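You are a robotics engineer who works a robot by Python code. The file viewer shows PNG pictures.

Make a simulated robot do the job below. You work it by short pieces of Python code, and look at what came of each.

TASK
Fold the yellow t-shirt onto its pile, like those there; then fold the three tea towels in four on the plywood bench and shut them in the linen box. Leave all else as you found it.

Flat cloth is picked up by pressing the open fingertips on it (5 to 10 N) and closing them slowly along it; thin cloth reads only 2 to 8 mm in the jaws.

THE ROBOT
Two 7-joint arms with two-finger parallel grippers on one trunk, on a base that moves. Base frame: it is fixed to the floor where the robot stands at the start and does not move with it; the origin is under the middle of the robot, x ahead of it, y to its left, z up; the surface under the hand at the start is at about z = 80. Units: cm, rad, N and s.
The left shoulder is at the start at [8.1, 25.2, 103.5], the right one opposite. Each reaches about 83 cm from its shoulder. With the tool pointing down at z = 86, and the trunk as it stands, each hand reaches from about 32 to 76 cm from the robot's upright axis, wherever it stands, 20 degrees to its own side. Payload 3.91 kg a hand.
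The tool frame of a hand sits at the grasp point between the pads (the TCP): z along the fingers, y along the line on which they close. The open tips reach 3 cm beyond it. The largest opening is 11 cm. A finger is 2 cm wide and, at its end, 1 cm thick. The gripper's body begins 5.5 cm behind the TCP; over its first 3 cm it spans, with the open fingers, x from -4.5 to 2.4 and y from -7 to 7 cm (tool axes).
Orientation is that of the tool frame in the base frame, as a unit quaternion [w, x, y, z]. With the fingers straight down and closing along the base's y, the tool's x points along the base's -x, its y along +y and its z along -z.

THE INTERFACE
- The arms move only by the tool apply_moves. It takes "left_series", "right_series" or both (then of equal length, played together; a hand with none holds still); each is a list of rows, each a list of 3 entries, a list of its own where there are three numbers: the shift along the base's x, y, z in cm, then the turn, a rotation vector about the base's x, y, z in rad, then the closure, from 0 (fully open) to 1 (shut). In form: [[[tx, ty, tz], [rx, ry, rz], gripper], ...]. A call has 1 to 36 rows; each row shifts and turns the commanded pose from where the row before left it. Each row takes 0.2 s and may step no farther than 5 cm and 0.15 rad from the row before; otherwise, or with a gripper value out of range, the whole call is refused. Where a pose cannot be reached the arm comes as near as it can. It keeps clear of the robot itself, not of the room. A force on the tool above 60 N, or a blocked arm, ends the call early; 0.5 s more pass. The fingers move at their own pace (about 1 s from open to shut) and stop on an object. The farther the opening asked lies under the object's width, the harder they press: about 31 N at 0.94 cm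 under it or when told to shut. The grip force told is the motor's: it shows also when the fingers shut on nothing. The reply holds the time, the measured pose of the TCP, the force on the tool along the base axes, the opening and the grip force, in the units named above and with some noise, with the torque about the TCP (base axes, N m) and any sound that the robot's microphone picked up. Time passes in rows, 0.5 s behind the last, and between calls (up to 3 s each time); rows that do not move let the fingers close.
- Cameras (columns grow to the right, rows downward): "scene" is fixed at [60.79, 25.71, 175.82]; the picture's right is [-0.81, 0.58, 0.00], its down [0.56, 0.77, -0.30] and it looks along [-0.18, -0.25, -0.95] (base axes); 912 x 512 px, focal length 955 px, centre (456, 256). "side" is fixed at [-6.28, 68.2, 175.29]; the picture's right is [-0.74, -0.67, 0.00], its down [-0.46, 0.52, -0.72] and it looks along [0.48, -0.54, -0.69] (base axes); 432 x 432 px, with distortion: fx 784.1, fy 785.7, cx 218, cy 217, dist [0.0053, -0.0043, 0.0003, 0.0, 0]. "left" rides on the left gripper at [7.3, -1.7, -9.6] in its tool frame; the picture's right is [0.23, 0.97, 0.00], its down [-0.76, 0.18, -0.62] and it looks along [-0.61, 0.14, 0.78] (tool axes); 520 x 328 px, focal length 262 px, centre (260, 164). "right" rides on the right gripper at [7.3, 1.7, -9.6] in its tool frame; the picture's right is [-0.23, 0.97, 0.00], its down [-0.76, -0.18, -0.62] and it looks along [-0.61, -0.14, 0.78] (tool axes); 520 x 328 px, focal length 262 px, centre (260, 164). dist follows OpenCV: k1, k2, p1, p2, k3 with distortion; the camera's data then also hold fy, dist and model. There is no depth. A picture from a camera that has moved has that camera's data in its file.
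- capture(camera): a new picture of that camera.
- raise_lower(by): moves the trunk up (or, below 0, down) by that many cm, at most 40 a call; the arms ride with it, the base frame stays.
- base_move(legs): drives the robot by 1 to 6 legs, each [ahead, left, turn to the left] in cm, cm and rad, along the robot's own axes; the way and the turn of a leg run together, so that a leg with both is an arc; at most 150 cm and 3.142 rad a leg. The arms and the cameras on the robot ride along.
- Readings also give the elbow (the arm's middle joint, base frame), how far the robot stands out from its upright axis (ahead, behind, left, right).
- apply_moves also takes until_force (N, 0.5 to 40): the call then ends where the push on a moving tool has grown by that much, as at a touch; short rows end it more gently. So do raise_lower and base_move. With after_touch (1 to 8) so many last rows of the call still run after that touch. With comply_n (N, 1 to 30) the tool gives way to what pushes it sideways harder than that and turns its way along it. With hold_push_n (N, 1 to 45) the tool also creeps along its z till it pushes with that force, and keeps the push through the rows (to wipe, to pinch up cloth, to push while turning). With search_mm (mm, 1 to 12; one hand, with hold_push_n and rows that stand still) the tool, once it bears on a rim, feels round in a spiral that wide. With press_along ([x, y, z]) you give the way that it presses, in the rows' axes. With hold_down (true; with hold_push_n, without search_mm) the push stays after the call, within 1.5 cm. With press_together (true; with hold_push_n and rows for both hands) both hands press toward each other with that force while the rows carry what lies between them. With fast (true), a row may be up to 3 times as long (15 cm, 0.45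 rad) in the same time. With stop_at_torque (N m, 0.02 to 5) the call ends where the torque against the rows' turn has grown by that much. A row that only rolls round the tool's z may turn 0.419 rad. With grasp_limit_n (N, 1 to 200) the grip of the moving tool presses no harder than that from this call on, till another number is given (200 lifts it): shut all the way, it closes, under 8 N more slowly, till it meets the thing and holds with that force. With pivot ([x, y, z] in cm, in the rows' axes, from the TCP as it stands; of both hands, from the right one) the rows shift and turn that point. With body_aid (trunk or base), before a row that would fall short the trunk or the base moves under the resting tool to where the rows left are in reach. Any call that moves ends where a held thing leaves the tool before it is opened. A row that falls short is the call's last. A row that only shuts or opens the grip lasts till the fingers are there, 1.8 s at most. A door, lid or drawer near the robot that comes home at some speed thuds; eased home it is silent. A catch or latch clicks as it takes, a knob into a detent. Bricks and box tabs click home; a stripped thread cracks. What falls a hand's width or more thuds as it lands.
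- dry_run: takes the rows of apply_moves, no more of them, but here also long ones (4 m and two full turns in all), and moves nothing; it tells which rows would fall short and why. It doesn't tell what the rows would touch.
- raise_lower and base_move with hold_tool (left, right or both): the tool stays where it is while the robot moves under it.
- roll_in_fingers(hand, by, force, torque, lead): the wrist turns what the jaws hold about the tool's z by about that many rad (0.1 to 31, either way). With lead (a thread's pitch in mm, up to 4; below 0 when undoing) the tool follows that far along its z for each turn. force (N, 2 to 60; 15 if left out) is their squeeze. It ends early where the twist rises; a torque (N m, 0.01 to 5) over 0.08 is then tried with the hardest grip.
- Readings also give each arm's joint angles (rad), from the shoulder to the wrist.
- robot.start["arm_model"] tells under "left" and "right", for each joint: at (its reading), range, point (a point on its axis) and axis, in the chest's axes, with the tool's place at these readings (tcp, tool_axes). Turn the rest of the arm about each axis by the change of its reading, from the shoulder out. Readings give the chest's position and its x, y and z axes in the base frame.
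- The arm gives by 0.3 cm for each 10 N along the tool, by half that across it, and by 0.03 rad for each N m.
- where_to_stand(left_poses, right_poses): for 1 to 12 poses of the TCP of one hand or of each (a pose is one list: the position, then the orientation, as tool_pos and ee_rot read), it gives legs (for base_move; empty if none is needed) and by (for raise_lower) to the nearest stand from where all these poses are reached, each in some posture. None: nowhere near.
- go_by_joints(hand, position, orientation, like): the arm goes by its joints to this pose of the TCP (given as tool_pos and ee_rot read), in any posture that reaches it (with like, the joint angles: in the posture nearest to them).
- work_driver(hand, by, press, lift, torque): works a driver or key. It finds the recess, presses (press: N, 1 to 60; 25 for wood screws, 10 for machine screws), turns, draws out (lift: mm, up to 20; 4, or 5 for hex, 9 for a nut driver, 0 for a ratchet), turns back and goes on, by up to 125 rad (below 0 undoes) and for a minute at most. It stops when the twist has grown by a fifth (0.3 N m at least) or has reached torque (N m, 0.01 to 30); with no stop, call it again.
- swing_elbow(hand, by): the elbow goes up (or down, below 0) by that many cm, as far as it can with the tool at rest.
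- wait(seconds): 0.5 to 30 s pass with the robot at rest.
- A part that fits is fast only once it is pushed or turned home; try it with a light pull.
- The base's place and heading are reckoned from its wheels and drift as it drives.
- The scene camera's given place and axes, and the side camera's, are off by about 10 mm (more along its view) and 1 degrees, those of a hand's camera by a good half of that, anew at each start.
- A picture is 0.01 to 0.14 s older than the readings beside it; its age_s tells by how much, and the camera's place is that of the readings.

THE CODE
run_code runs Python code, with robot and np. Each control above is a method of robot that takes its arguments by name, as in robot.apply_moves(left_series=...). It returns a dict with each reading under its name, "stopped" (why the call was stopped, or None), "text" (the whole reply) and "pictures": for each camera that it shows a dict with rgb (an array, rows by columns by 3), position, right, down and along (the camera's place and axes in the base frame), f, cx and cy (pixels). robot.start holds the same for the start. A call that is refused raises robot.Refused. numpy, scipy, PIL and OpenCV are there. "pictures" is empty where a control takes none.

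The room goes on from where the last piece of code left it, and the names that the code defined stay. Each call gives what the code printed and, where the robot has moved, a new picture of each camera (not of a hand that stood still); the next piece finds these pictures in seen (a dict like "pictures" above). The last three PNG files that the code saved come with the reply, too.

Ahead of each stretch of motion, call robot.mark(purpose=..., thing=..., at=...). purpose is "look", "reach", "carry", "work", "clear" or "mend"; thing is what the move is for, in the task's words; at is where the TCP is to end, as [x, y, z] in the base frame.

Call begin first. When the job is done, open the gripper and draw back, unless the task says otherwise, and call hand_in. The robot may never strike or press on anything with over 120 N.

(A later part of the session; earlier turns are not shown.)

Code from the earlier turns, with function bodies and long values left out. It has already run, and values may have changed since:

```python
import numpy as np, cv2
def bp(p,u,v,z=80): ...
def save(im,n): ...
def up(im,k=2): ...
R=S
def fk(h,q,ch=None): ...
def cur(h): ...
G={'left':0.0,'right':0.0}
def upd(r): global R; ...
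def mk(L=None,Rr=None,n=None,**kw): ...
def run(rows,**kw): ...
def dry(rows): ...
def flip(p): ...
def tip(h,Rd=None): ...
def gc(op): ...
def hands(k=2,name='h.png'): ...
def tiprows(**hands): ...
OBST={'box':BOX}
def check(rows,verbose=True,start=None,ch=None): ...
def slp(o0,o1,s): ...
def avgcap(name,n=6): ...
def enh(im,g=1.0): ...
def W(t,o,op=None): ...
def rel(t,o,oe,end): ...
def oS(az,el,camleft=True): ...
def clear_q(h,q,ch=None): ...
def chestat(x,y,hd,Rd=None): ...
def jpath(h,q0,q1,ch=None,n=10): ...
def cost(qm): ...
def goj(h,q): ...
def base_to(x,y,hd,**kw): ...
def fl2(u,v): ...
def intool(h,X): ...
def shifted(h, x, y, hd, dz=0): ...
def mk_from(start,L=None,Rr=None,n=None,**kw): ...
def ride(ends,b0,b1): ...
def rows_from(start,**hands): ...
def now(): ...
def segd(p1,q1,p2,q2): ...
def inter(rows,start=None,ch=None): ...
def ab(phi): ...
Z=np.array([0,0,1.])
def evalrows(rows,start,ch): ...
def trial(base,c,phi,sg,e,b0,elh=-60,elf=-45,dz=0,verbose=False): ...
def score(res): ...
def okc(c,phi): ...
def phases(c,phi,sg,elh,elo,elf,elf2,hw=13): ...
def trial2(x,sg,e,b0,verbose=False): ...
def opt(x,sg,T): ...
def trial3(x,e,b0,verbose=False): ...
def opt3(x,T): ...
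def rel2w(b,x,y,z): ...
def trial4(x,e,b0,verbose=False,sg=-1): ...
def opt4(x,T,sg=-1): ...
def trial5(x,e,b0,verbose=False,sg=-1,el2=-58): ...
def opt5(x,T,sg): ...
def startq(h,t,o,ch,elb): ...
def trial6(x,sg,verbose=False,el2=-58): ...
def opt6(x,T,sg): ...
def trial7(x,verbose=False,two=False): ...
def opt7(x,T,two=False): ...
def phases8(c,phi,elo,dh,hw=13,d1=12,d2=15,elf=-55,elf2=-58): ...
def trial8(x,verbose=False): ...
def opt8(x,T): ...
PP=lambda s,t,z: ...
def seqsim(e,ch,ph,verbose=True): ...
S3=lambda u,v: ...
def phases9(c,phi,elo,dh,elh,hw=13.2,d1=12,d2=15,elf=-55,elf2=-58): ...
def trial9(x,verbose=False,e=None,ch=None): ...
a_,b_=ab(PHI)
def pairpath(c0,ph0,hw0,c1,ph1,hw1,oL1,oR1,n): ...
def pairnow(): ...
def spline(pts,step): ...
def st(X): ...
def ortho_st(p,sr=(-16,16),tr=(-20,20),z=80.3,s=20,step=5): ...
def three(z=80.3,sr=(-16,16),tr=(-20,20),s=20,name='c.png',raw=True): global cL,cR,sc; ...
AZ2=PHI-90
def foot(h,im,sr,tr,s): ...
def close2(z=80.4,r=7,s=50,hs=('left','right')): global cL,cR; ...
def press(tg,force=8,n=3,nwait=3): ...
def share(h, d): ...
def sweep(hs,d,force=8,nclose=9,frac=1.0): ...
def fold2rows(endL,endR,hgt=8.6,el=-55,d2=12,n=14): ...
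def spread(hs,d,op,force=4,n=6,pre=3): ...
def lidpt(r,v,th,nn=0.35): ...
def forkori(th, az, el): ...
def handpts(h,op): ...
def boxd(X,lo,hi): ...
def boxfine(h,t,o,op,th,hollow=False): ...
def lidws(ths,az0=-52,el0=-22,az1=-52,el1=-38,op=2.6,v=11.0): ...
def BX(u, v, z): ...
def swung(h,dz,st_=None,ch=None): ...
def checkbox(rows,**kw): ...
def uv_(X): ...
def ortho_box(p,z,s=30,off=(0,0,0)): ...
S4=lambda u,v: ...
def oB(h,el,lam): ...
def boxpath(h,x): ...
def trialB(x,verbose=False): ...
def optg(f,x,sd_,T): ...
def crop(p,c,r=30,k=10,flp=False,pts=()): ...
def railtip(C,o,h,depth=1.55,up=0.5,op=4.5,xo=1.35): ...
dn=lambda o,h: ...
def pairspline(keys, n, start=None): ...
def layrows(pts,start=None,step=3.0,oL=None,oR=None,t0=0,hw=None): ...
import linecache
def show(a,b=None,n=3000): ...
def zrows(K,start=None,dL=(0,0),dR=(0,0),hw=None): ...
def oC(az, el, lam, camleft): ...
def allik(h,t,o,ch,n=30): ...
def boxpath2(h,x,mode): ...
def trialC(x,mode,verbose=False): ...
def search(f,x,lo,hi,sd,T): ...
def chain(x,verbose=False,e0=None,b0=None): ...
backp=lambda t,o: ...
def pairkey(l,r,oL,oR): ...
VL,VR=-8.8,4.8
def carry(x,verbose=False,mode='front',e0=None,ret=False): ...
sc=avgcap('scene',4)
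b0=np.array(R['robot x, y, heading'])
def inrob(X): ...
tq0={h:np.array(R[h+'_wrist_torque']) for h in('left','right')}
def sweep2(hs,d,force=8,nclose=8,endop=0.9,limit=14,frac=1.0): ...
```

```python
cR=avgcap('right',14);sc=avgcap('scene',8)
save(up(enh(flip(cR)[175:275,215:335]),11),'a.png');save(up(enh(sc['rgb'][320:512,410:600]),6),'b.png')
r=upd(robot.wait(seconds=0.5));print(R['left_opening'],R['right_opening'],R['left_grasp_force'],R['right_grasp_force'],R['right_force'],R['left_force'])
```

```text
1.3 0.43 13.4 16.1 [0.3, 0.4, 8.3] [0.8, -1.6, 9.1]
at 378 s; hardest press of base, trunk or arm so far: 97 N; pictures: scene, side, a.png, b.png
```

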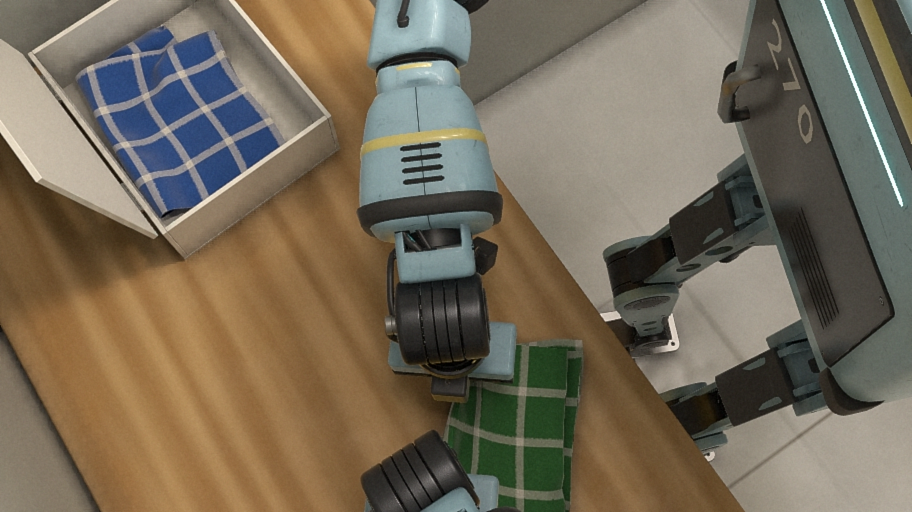

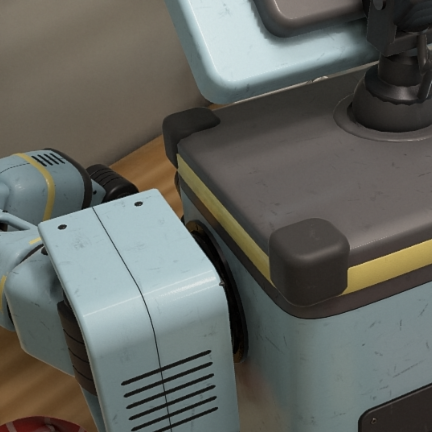

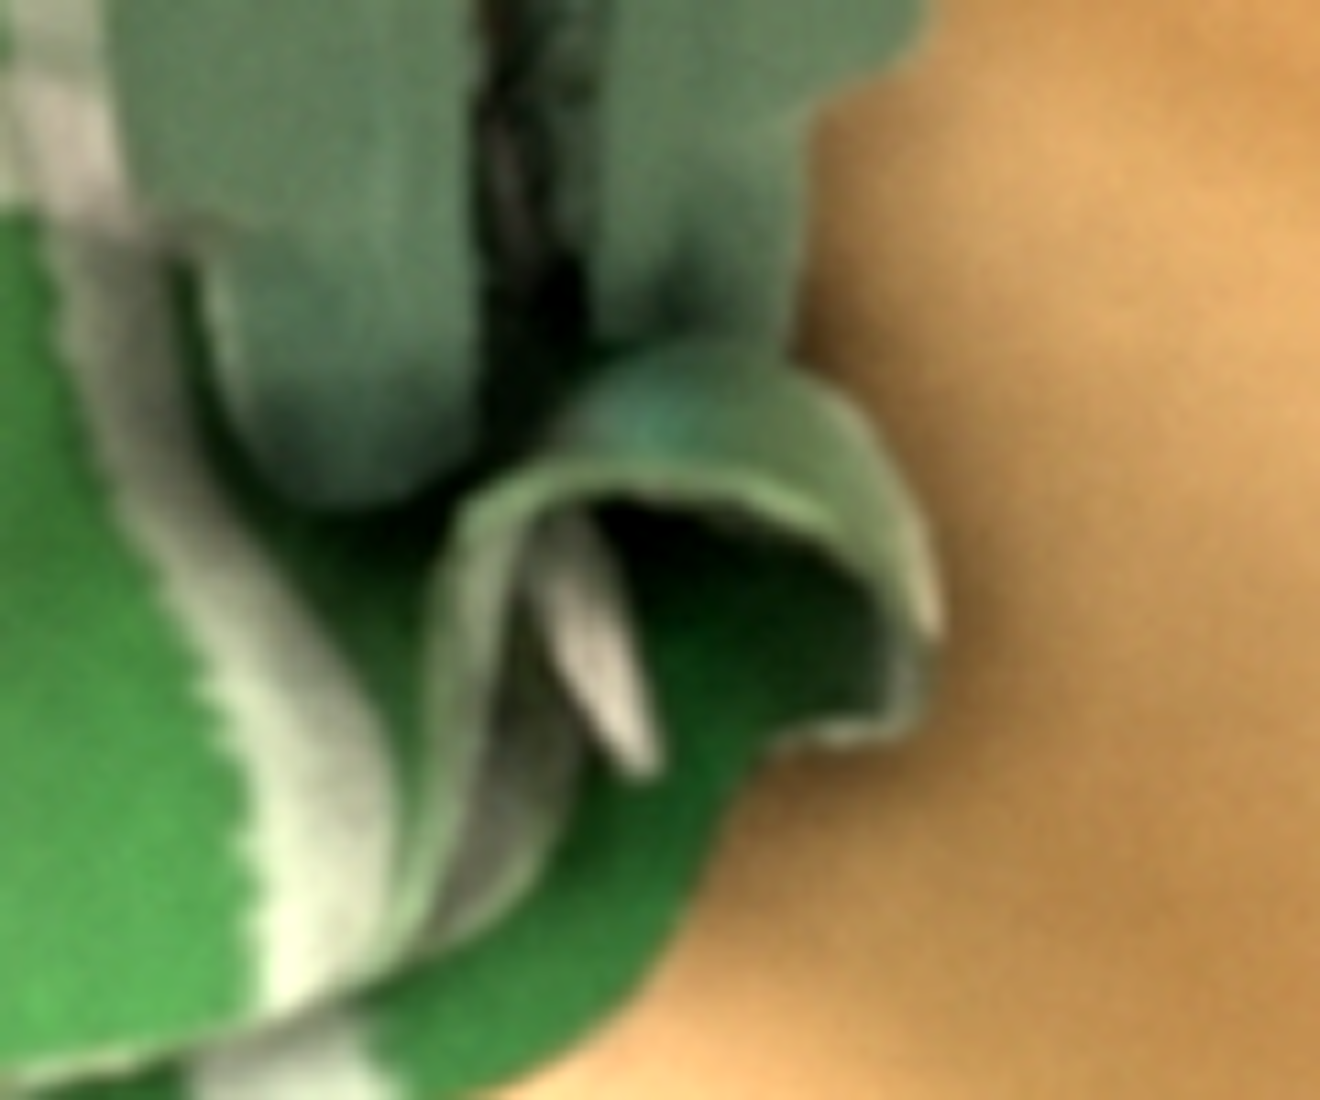

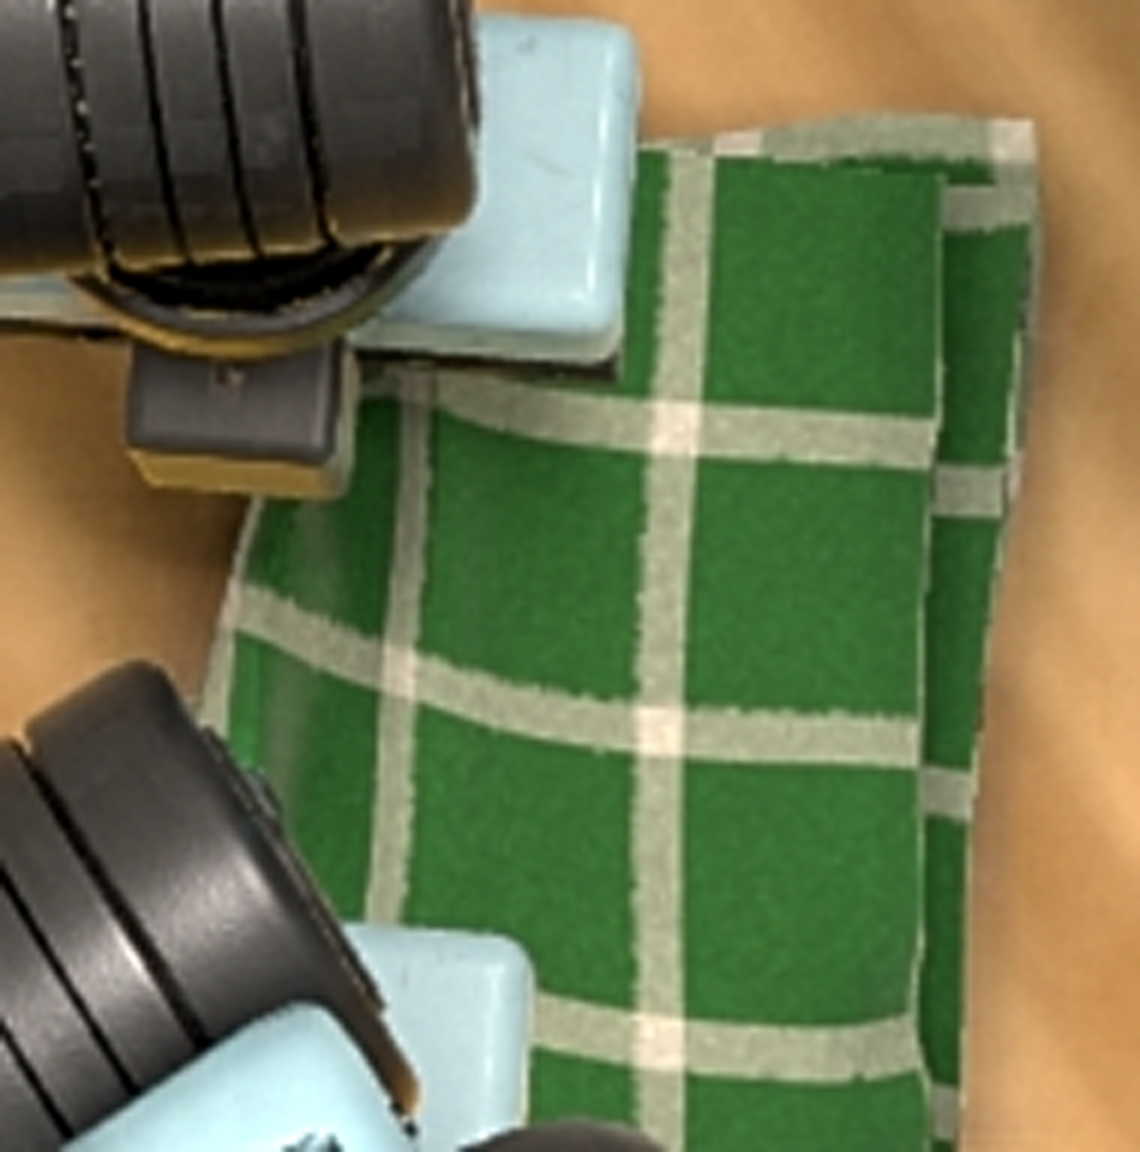

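```python
robot.mark(purpose='mend',thing='green tea towel',at=list(map(float,PP(-8.6,1.6,83.4))))
n=6;op0=R['right_opening'];s=-b_*0.9/n
rows={'right_series':[[list(map(float,s)),[0,0,0],float(gc(1.3+(4.9-1.3)*i/(n-1)))] for i in range(n)]+[[[0,0,0],[0,0,0],gc(4.9)]]*2}
run(rows,hold_push_n=5,press_along=[0,0,-1])
print(R['stopped'],R['right_opening'],st(tip('right')),share('right',b_),R['left_opening'],R['left_force'])
close2(z=80.8);save(up(enh(avgcap('scene',6)['rgb'][320:512,410:600]),5),'b.png')
```

```text
None 4.8 [-8.67  1.79 80.47] (-2.17, array([-3.9,  3.1,  7.3])) 1.3 [1.0, -1.3, 7.6]
at 380 s; hardest press of base, trunk or arm so far: 97 N; pictures: scene, right, side, c.png, h.png, b.png
```

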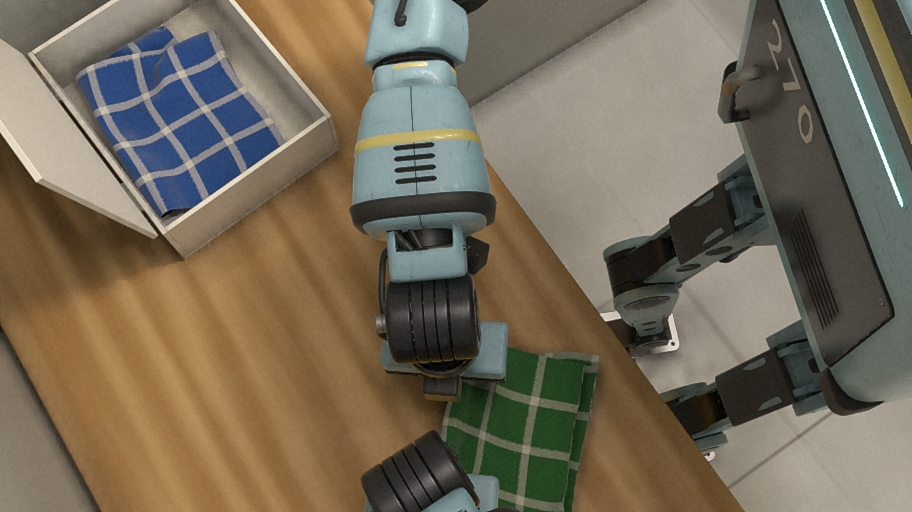

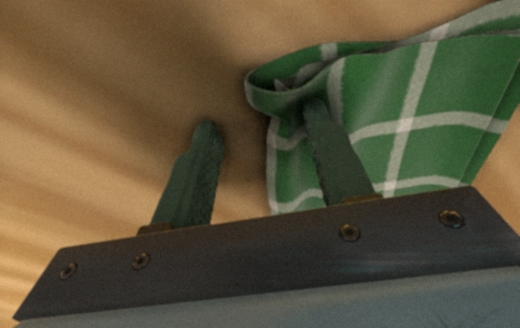

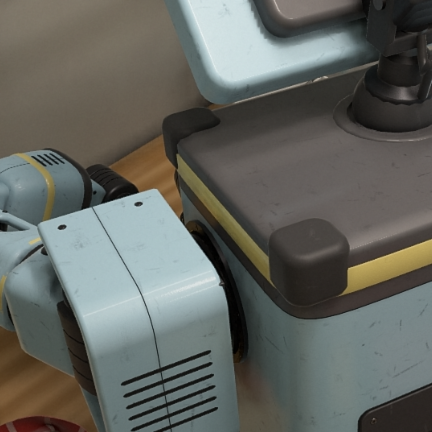

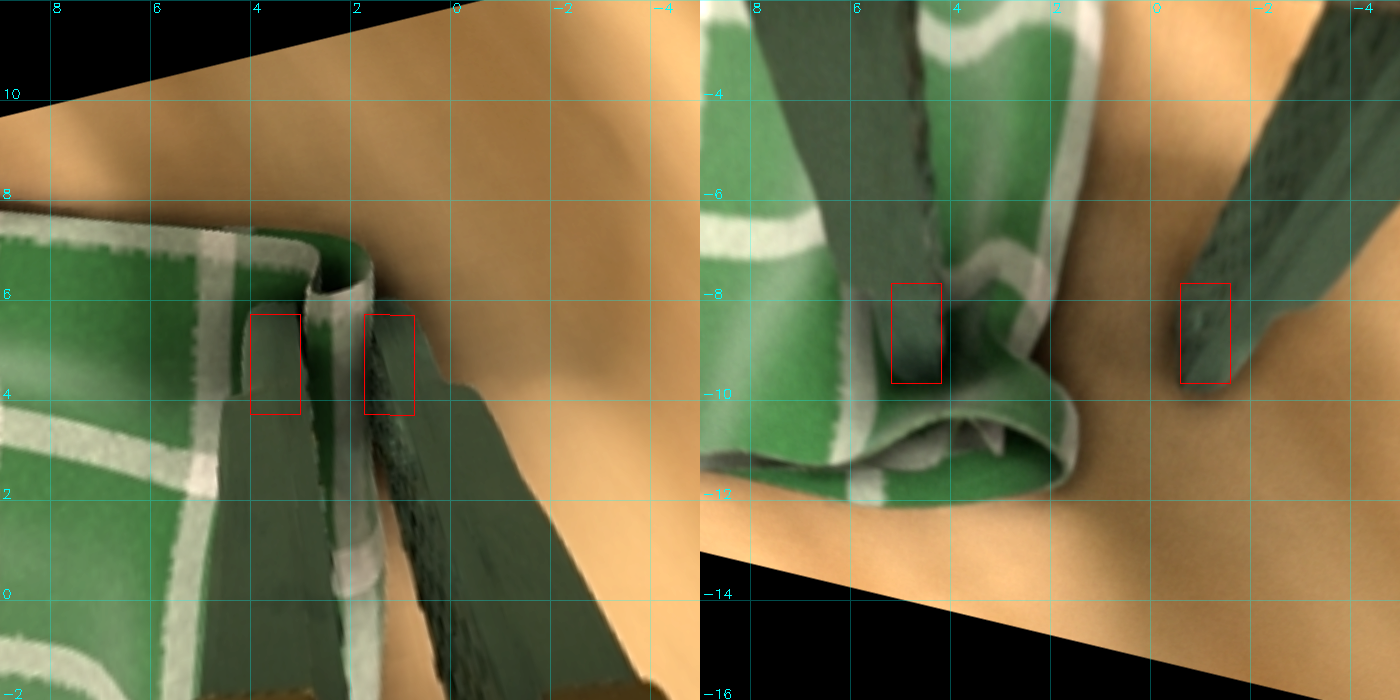

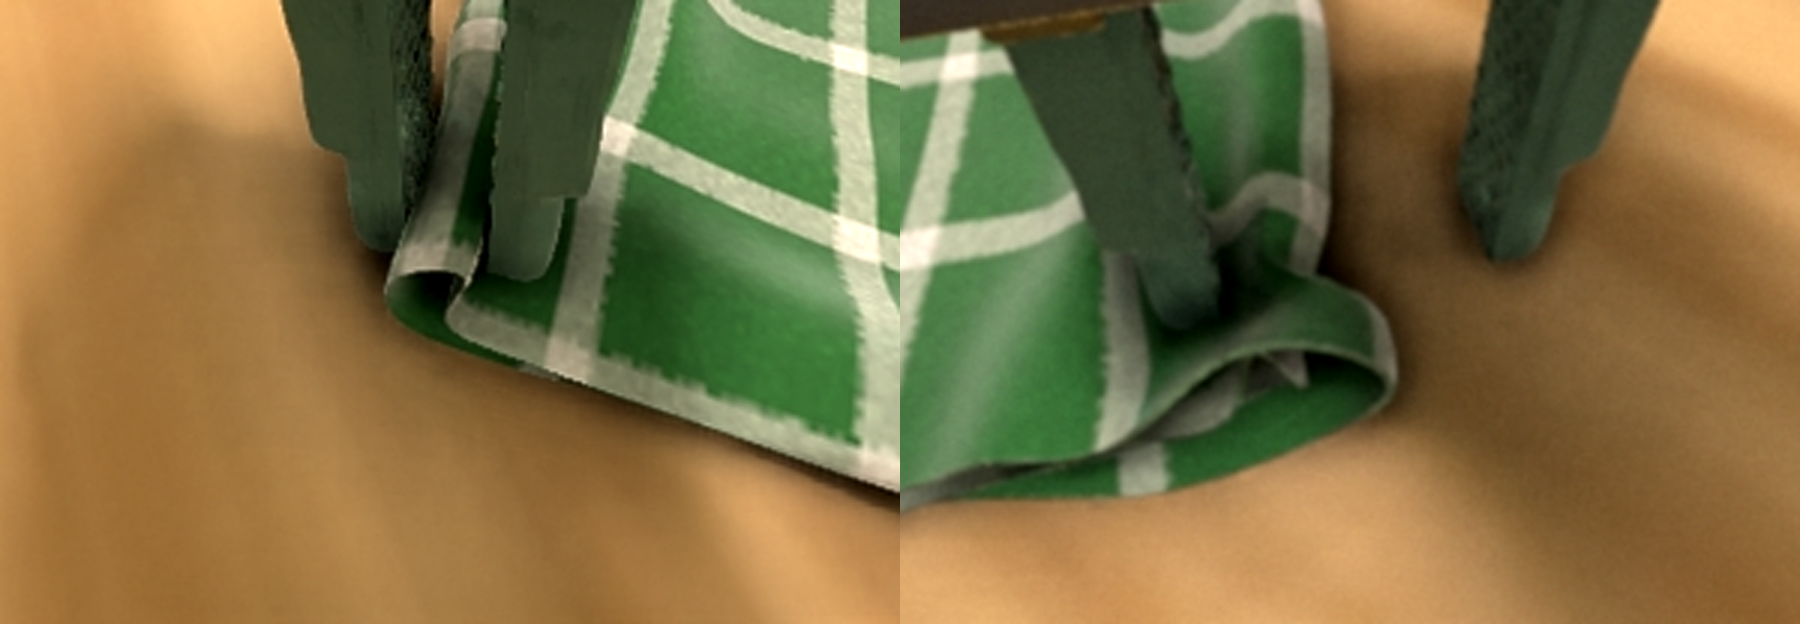

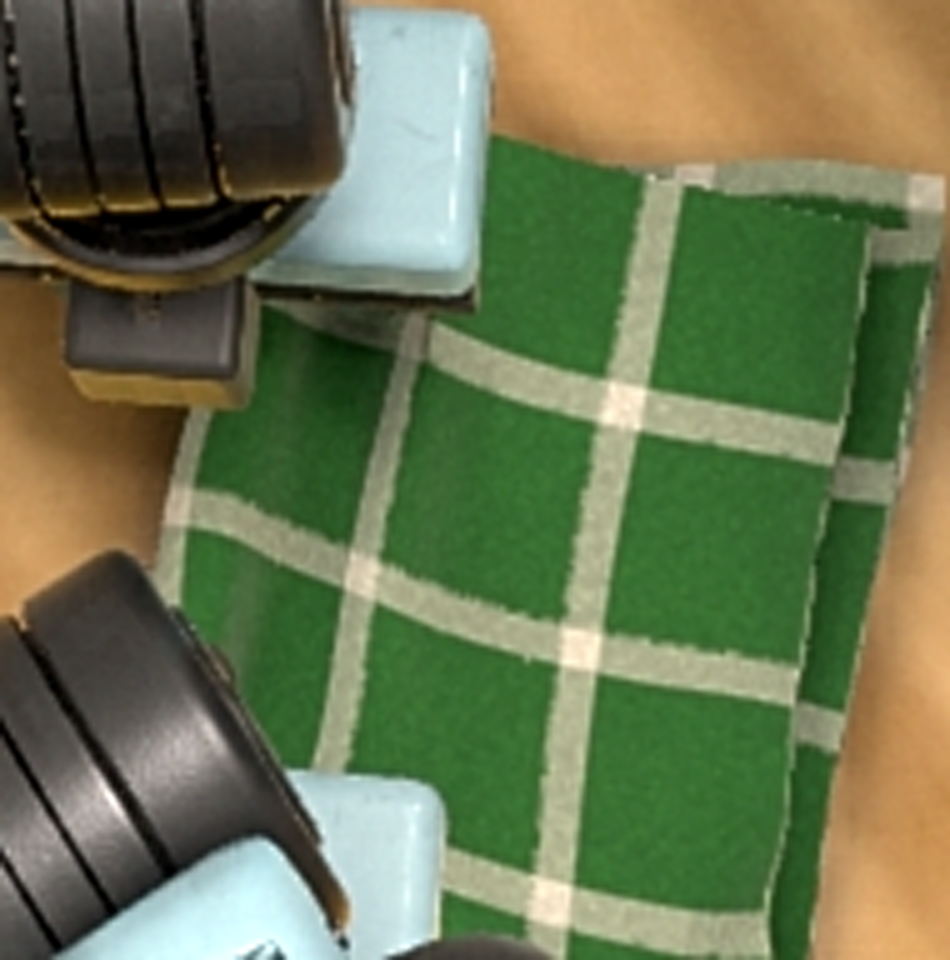

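```python
o=oS(AZ2,-94,False)
rows=tiprows(right=[(PP(-8.7,1.8,81.8),o,gc(4.9)),(PP(-8.75,2.5,83.0),o,gc(4.9)),(PP(-8.8,3.35,82.8),o,gc(4.9))])
run(rows)
press({'right':(PP(-8.8,3.45,81.7),o,4.9)},n=1,nwait=5)
print(R['stopped'],st(tip('right')),share('right',b_))
close2(z=80.8,hs=('right',))
```

```text
None [-8.79  3.54 80.44] (-1.96, array([-1.6, -1.5, 10. ]))
at 382 s; hardest press of base, trunk or arm so far: 97 N; pictures: scene, right, side, c.png, h.png
```

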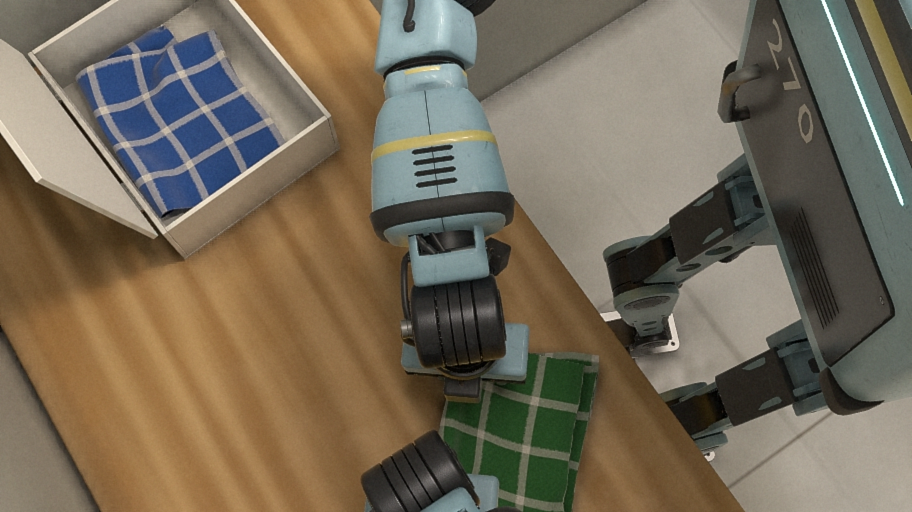

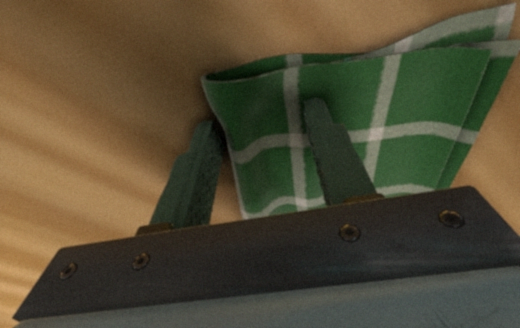

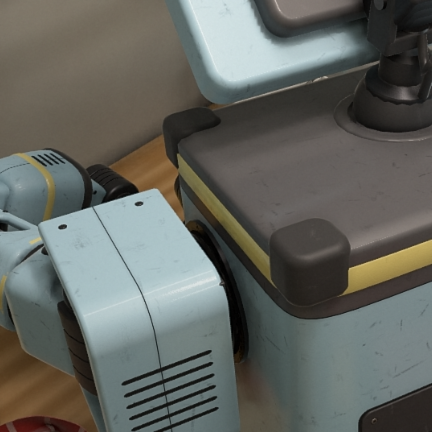

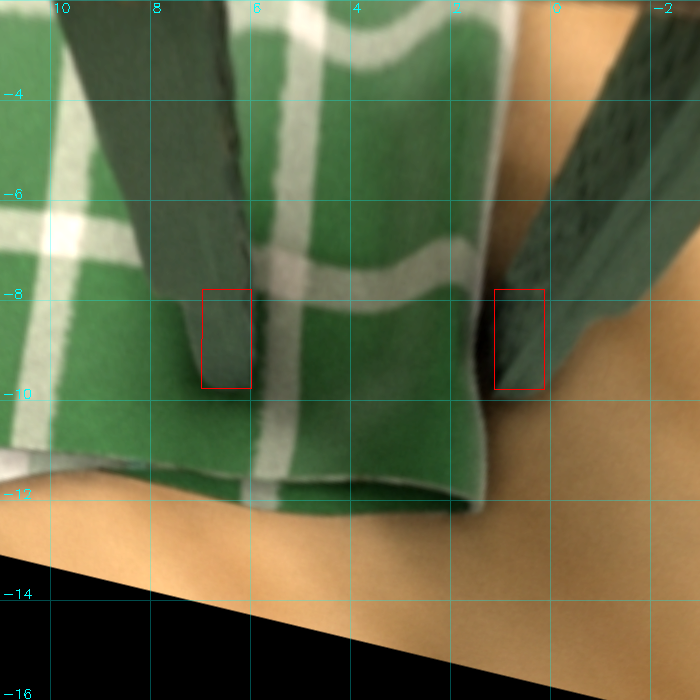

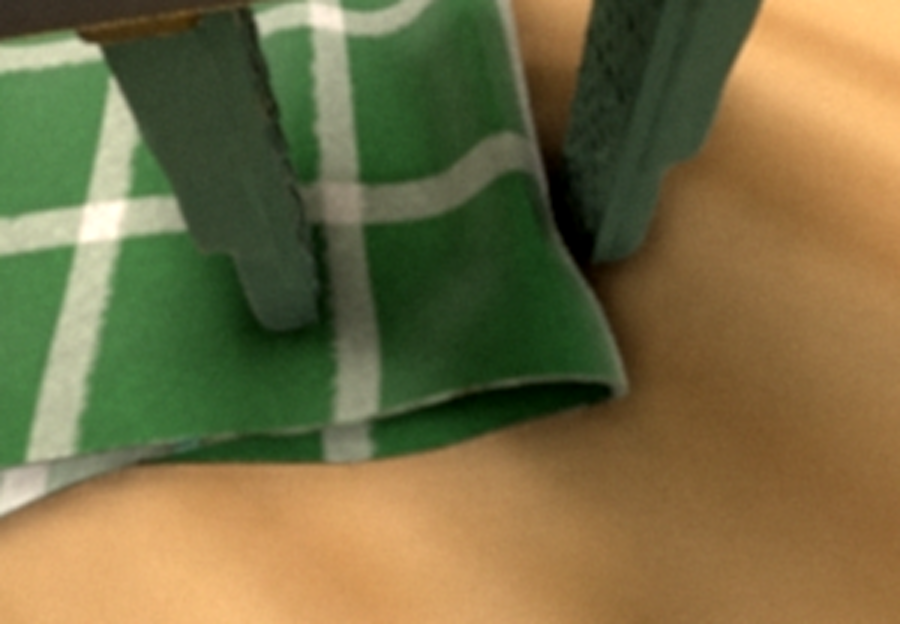

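```python
op=R['right_opening'];n=9;s=b_*(op-1.4)/2/n;g0=G['right'];g1=gc(0.95)
rows={'right_series':[[list(map(float,s)),[0,0,0],float(g0+(g1-g0)*(i+1)/n)] for i in range(n)]+[[[0,0,0],[0,0,0],float(g1)]]}
run(rows,hold_push_n=8,press_along=[0,0,-1])
print(R['stopped'],R['left_opening'],R['right_opening'],R['left_grasp_force'],R['right_grasp_force'],st(tip('left')),st(tip('right')))
close2(z=80.8)
```

```text
None 1.3 1.18 13.2 9.1 [ 4.7   2.34 80.  ] [-8.63  5.08 80.52]
at 384 s; hardest press of base, trunk or arm so far: 97 N; pictures: scene, right, side, c.png, h.png
```

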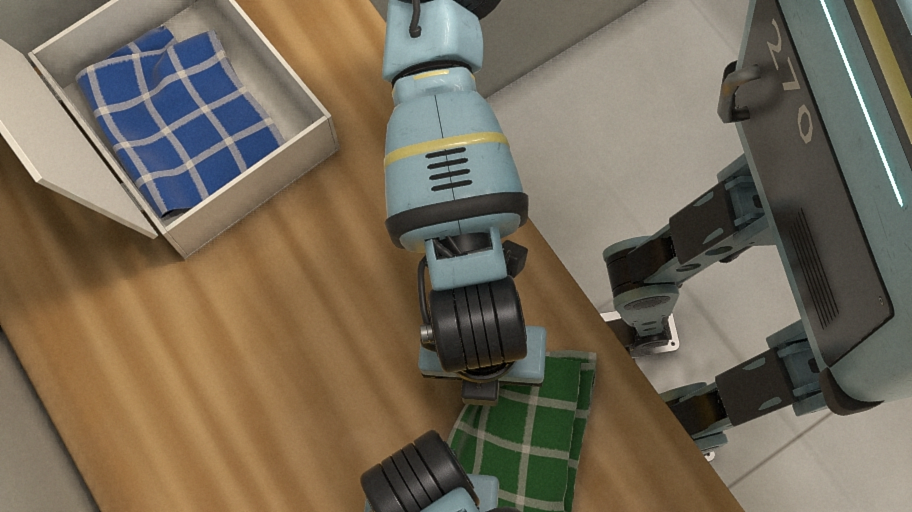

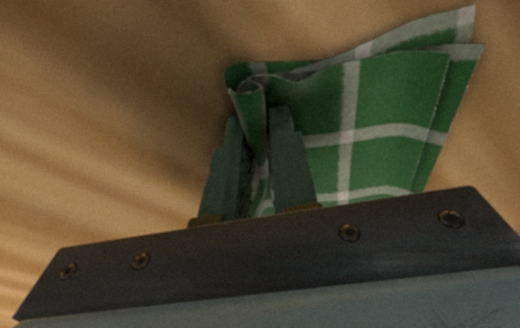

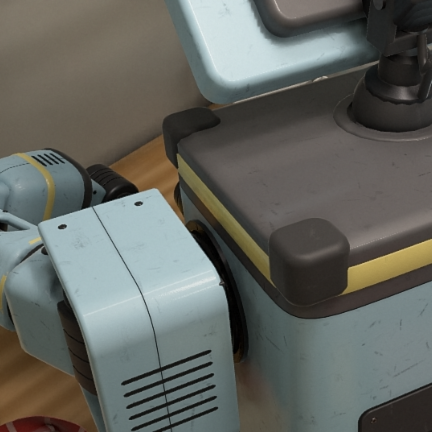

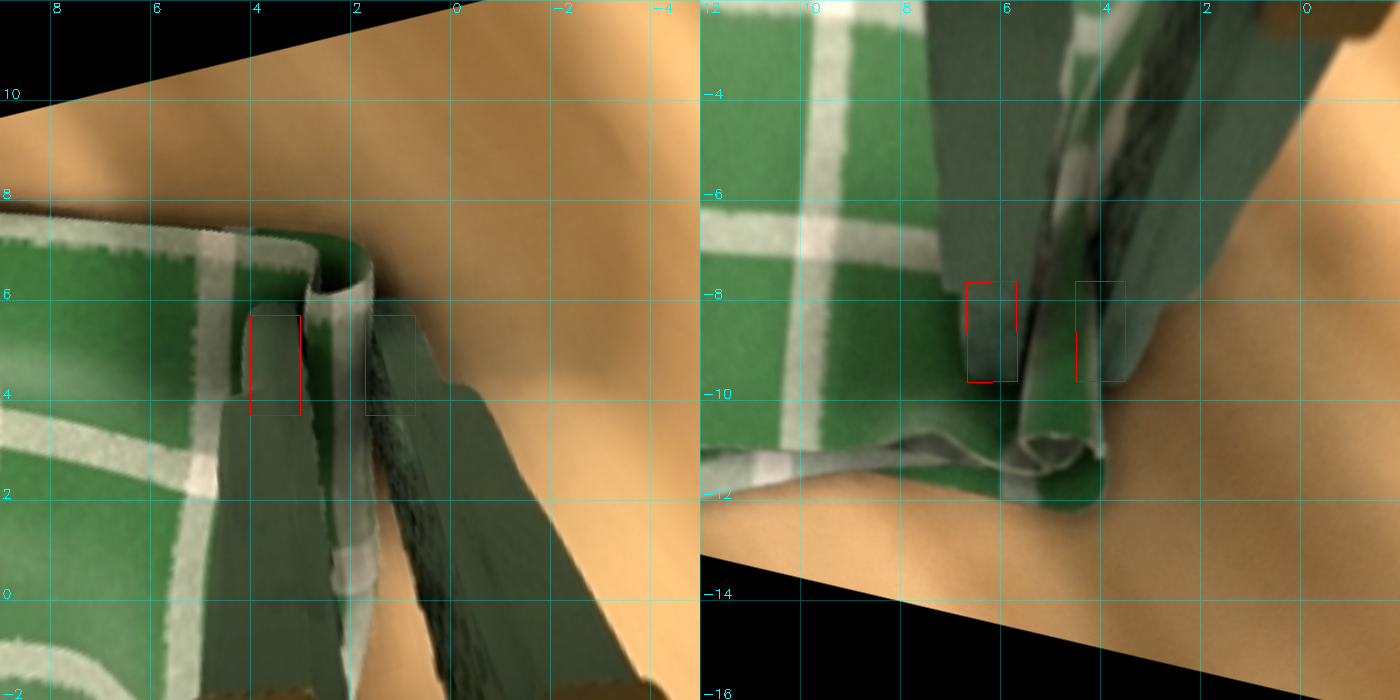

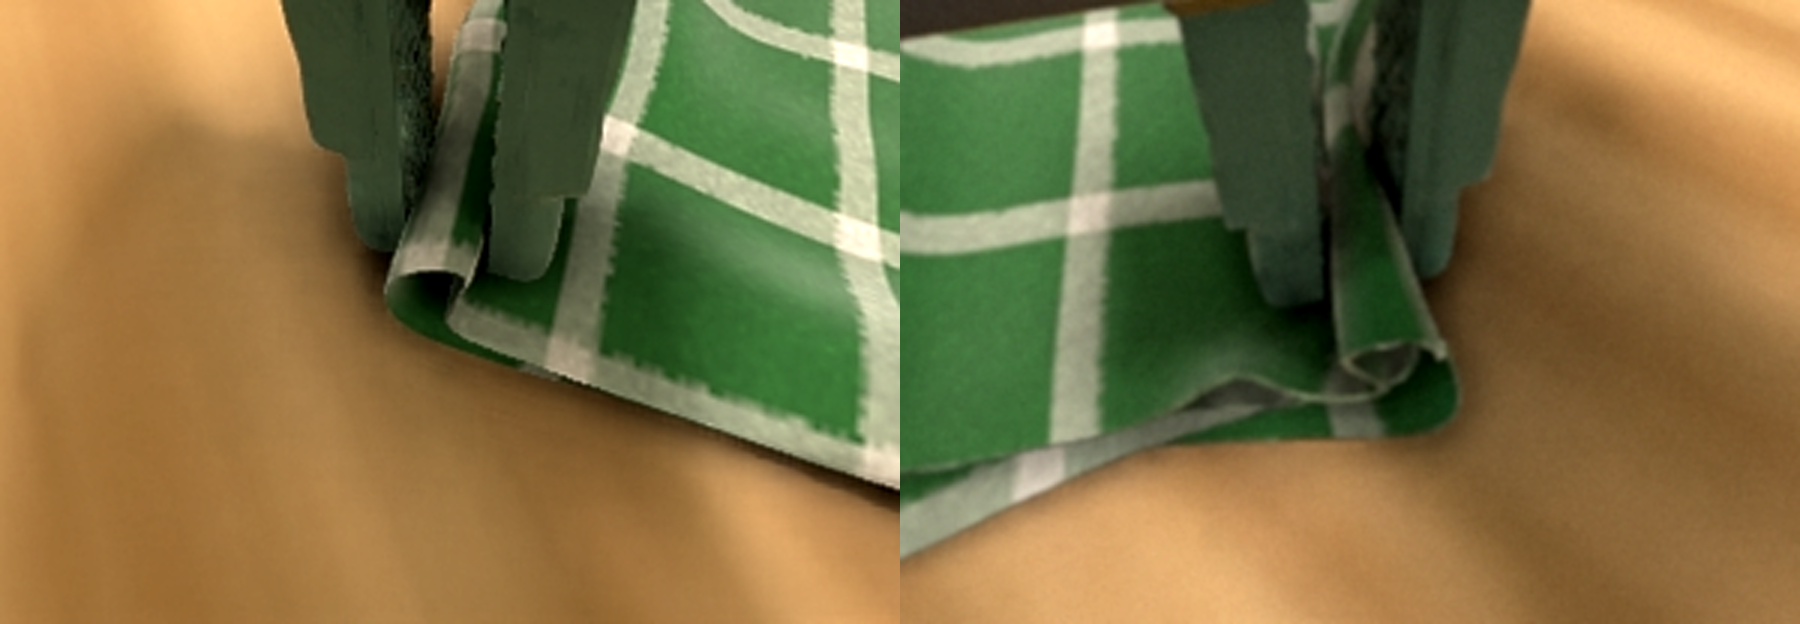

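```python
G['right']=1.0
a,b=ab(-10);c=np.array([55.4,-2,103.])
tl=W(c+b*6.75,oC(-10,-85,5,True));tr_=W(c-b*6.75-Z*1.0,oC(-10,-85,5,False))
mL=W(PP(4.3,4.6,91.5),slp(cur('left')[1],tl[1],.12));mR=W(PP(-9.1,5.2,90.7),slp(cur('right')[1],tr_[1],.12))
m0L=W(PP(4.7,2.8,82.5),cur('left')[1]);m0R=W(PP(-8.65,5.1,82.4),cur('right')[1])
rows=mk(L=[m0L,mL,tl],Rr=[m0R,mR,tr_],step=2.6,rstep=.1)
for k in rows: rows[k]=[[[0,0,0],[0,0,0],1.0]]+rows[k]
pl=np.cumsum([r[0] for r in rows['left_series']],0)+cur('left')[0];pr=np.cumsum([r[0] for r in rows['right_series']],0)+cur('right')[0]
print(np.round(np.linalg.norm(pl-pr,axis=1),1),np.round((pl-pr)[:,2],1))
w=check(rows);inter(rows);print(dry(rows))
```

```text
[13.6 13.6 13.6 13.6 13.6 13.6 13.6 13.7 13.8 13.9 13.8 13.7 13.7 13.6 13.5 13.5 13.5] [-0.5 -0.7 -0.9 -1.1 -1.3 -1.2 -0.9 -0.8 -0.7 -0.6 -0.5 -0.3 -0.1  0.2  0.4  0.7  1. ]
left clear {} elbow end [ 59.72  37.03 129.36] zmin 117.8 maxerr 0.0 q [ 1.93  0.31 -1.76  1.74  1.61 -1.33  0.1 ]
right clear {} elbow end [ 29.77 -27.04 121.91] zmin 108.1 maxerr 0.0 q [ 1.67  0.49 -1.47  1.74  1.38 -1.67 -0.58]
arm-arm: fore-fore 13.3 fore-hand 13.3 hand-hand 13.3
17 rows: every row is in reach
True
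at 384 s; hardest press of base, trunk or arm so far: 97 N; pictures: scene, side
```

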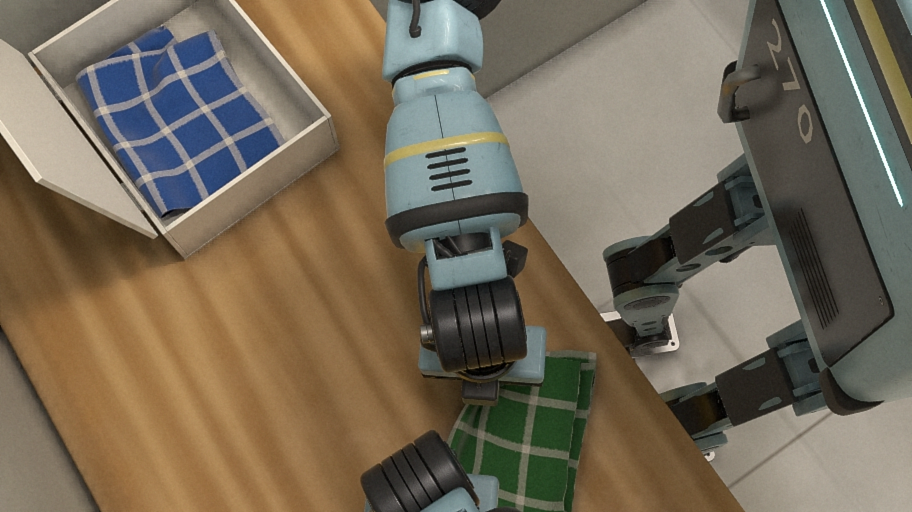

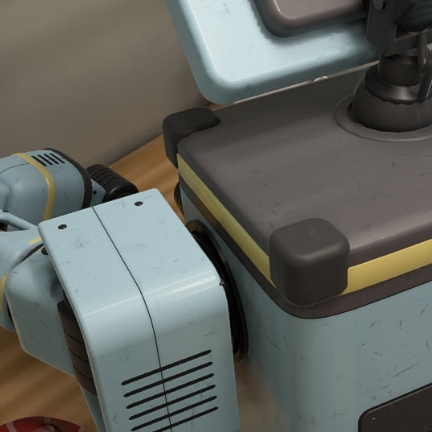

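```python
oL0,oR0=cur('left')[1],cur('right')[1];k0=pairkey(tip('left'),tip('right'),oL0,oR0);print(k0[:3])
dz0=(tip('left')-tip('right'))[2]
keys=[(k0[0]+Z*2.5+b_*0.3,k0[1]+1,k0[2],oL0,oR0),(PP(-2.4,4.9,91.2),-42,6.7,slp(oL0,tl[1],.12),slp(oR0,tr_[1],.12)),(np.array([55.4,-2,102.5]),-10,6.7,tl[1],tr_[1])]
Lp,Rp=pairspline(keys,17,start=k0)
dz=[dz0+(1.0-dz0)*min(1,(p[0][2]-80.3)/11) for p in Lp]
rows=tiprows(left=[(tip('left'),oL0,1)]+[(p+Z*d/2,o,1) for (p,o),d in zip(Lp,dz)],right=[(tip('right'),oR0,1)]+[(p-Z*d/2,o,1) for (p,o),d in zip(Rp,dz)])
w=check(rows);inter(rows)
if w>1.5 and dry(rows):
    robot.mark(purpose='carry',thing='green tea towel',at=list(map(float,BX(14,4.8,87))))
    run(rows);print(R['stopped'],R['left_opening'],R['right_opening'],R['left_grasp_force'],R['right_grasp_force'],R['left_elbow'],R['right_elbow'])
    hands()
```

```text
(array([53.43, 16.22, 80.26]), np.float64(-53.6048258817841), np.float64(6.804579597993737))
left clear {} elbow end [ 59.71  36.97 129.39] zmin 117.8 maxerr 0.0 q [ 1.94  0.3  -1.76  1.74  1.61 -1.33  0.1 ]
right clear {} elbow end [ 29.8  -27.02 121.95] zmin 108.1 maxerr 0.0 q [ 1.68  0.49 -1.47  1.74  1.38 -1.67 -0.58]
arm-arm: fore-fore 13.3 fore-hand 13.2 hand-hand 13.2
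18 rows: every row is in reach
None 1.21 0.47 13.9 15.6 [59.89, 37.11, 128.81] [29.68, -27.09, 121.41]
at 389 s; hardest press of base, trunk or arm so far: 97 N; pictures: scene, right, left, side, h.png
```

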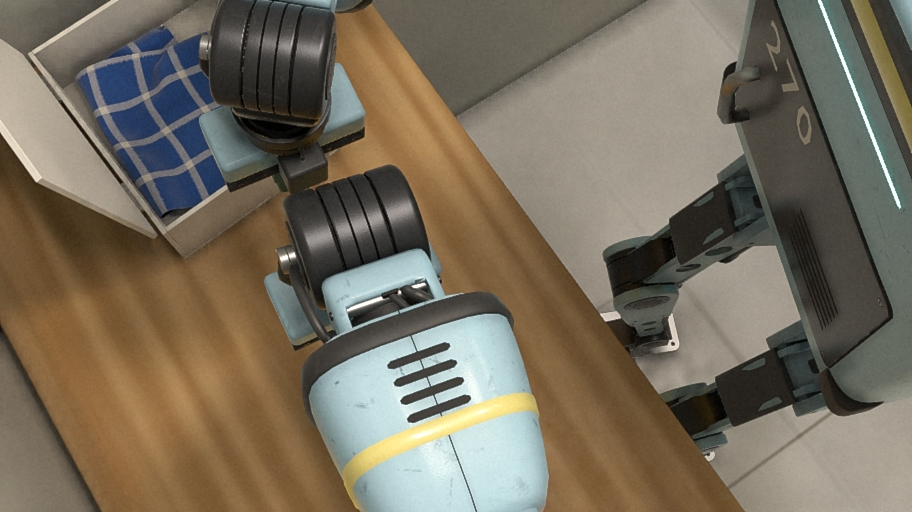

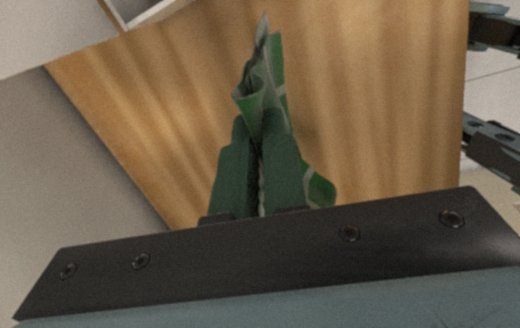

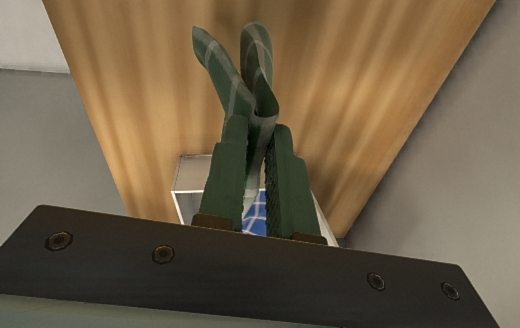

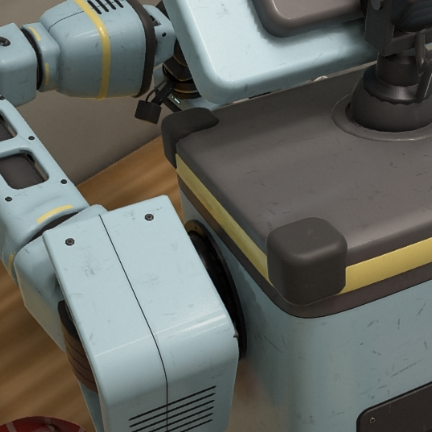

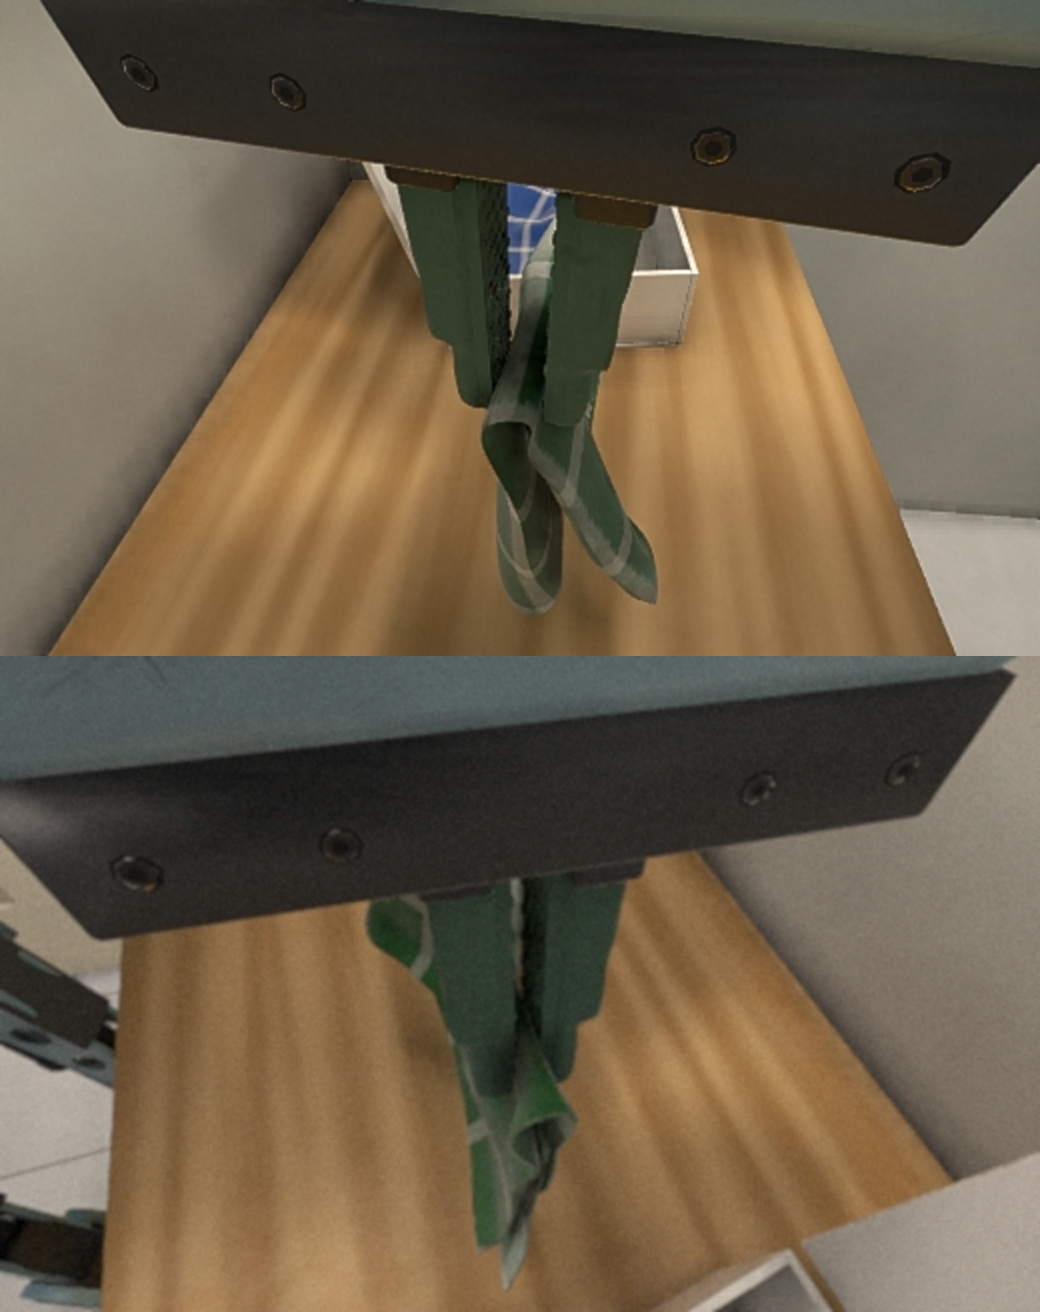

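```python
cR=avgcap('right',8);cL=avgcap('left',6)
save(np.hstack([up(enh(flip(cR)[150:328,190:330]),6),up(enh(flip(cL)[150:328,210:350]),6)]),'a.png')
STB=np.array([16.4,17.3,-0.63]);b0=np.array(R['robot x, y, heading'])
e=ride(now(),b0,STB);chB=chestat(*STB)
for h in e: print(h,uv_(e[h][0]+3*e[h][1].as_matrix()[:,2]),fk(h,e[h][2],chB)[2][3])
def boxkeys(K,lam=(13,13),dv=0,duR=-1.3,vl=None,vr=None):
    # K: u,z,el,flat (0 hanging .. 1 lying)
    vl=VL if vl is None else vl;vr=VR if vr is None else vr
    L=[(BX(k[0],vl+dv,k[1]),oB('left',k[2],lam[0])) for k in K]
    Rr=[(BX(k[0]+duR*k[3],vr+dv,k[1]+0.45-1.45*(1-k[3])),oB('right',k[2],lam[1])) for k in K]
    return L,Rr
VL,VR=-8.6,4.8
L,Rr=boxkeys([(9,103,-75,0),(3.2,101,-70,0),(2.5,96.5,-68,0)])
r=mk_from(e,L=[W(*w) for w in L],Rr=[W(*w) for w in Rr],step=3);OB=OBST.pop('box');OL=OBST.pop('lid');print(evalrows(r,e,chB)[0]);checkr=check(r,start=e,ch=chB);e2=check.ends
L,Rr=boxkeys([(6.5,91.5,-68,.3),(10.5,87.5,-70,.7),(13.8,84.6,-74,1)])
r=mk_from(e2,L=[W(*w) for w in L],Rr=[W(*w) for w in Rr],step=3);print(evalrows(r,e2,chB)[0]);check(r,start=e2,ch=chB);OBST['box']=OB;OBST['lid']=OL
```

```text
left [ 12.1 -22.8 102.6] [ 63.16  23.57 128.76]
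right [ 18.1 -10.6 101.6] [ 19.67 -32.53 121.46]
{'err': np.float64(0.0), 'clr': (2.3, 'relb/Rwall'), 'ff': np.float64(13.0), 'lim': 0.32}
left clear {} elbow end [ 56.14  12.93 124.28] zmin 124.3 maxerr 0.0 q [ 1.8  -0.08 -1.91  1.04  1.32 -1.19  0.39]
right clear {'Rwall': (2.3, 'elb')} elbow end [ 24.63 -28.45 118.41] zmin 118.4 maxerr 0.0 q [ 1.58  0.3  -1.49  0.97  1.17 -1.1  -1.56]
{'err': np.float64(0.0), 'clr': (2.3, 'rcam/Rwall'), 'ff': np.float64(13.4), 'lim': 0.18}
left clear {} elbow end [ 52.06  10.43 117.45] zmin 117.4 maxerr 0.0 q [ 1.59 -0.22 -1.99  1.03  1.22 -1.09  0.59]
right clear {'Rwall': (2.3, 'cam')} elbow end [ 17.84 -31.85 114.17] zmin 114.2 maxerr 0.0 q [ 1.43  0.52 -1.58  1.26  1.05 -1.07 -1.4 ]
at 389 s; hardest press of base, trunk or arm so far: 97 N; pictures: a.png
```

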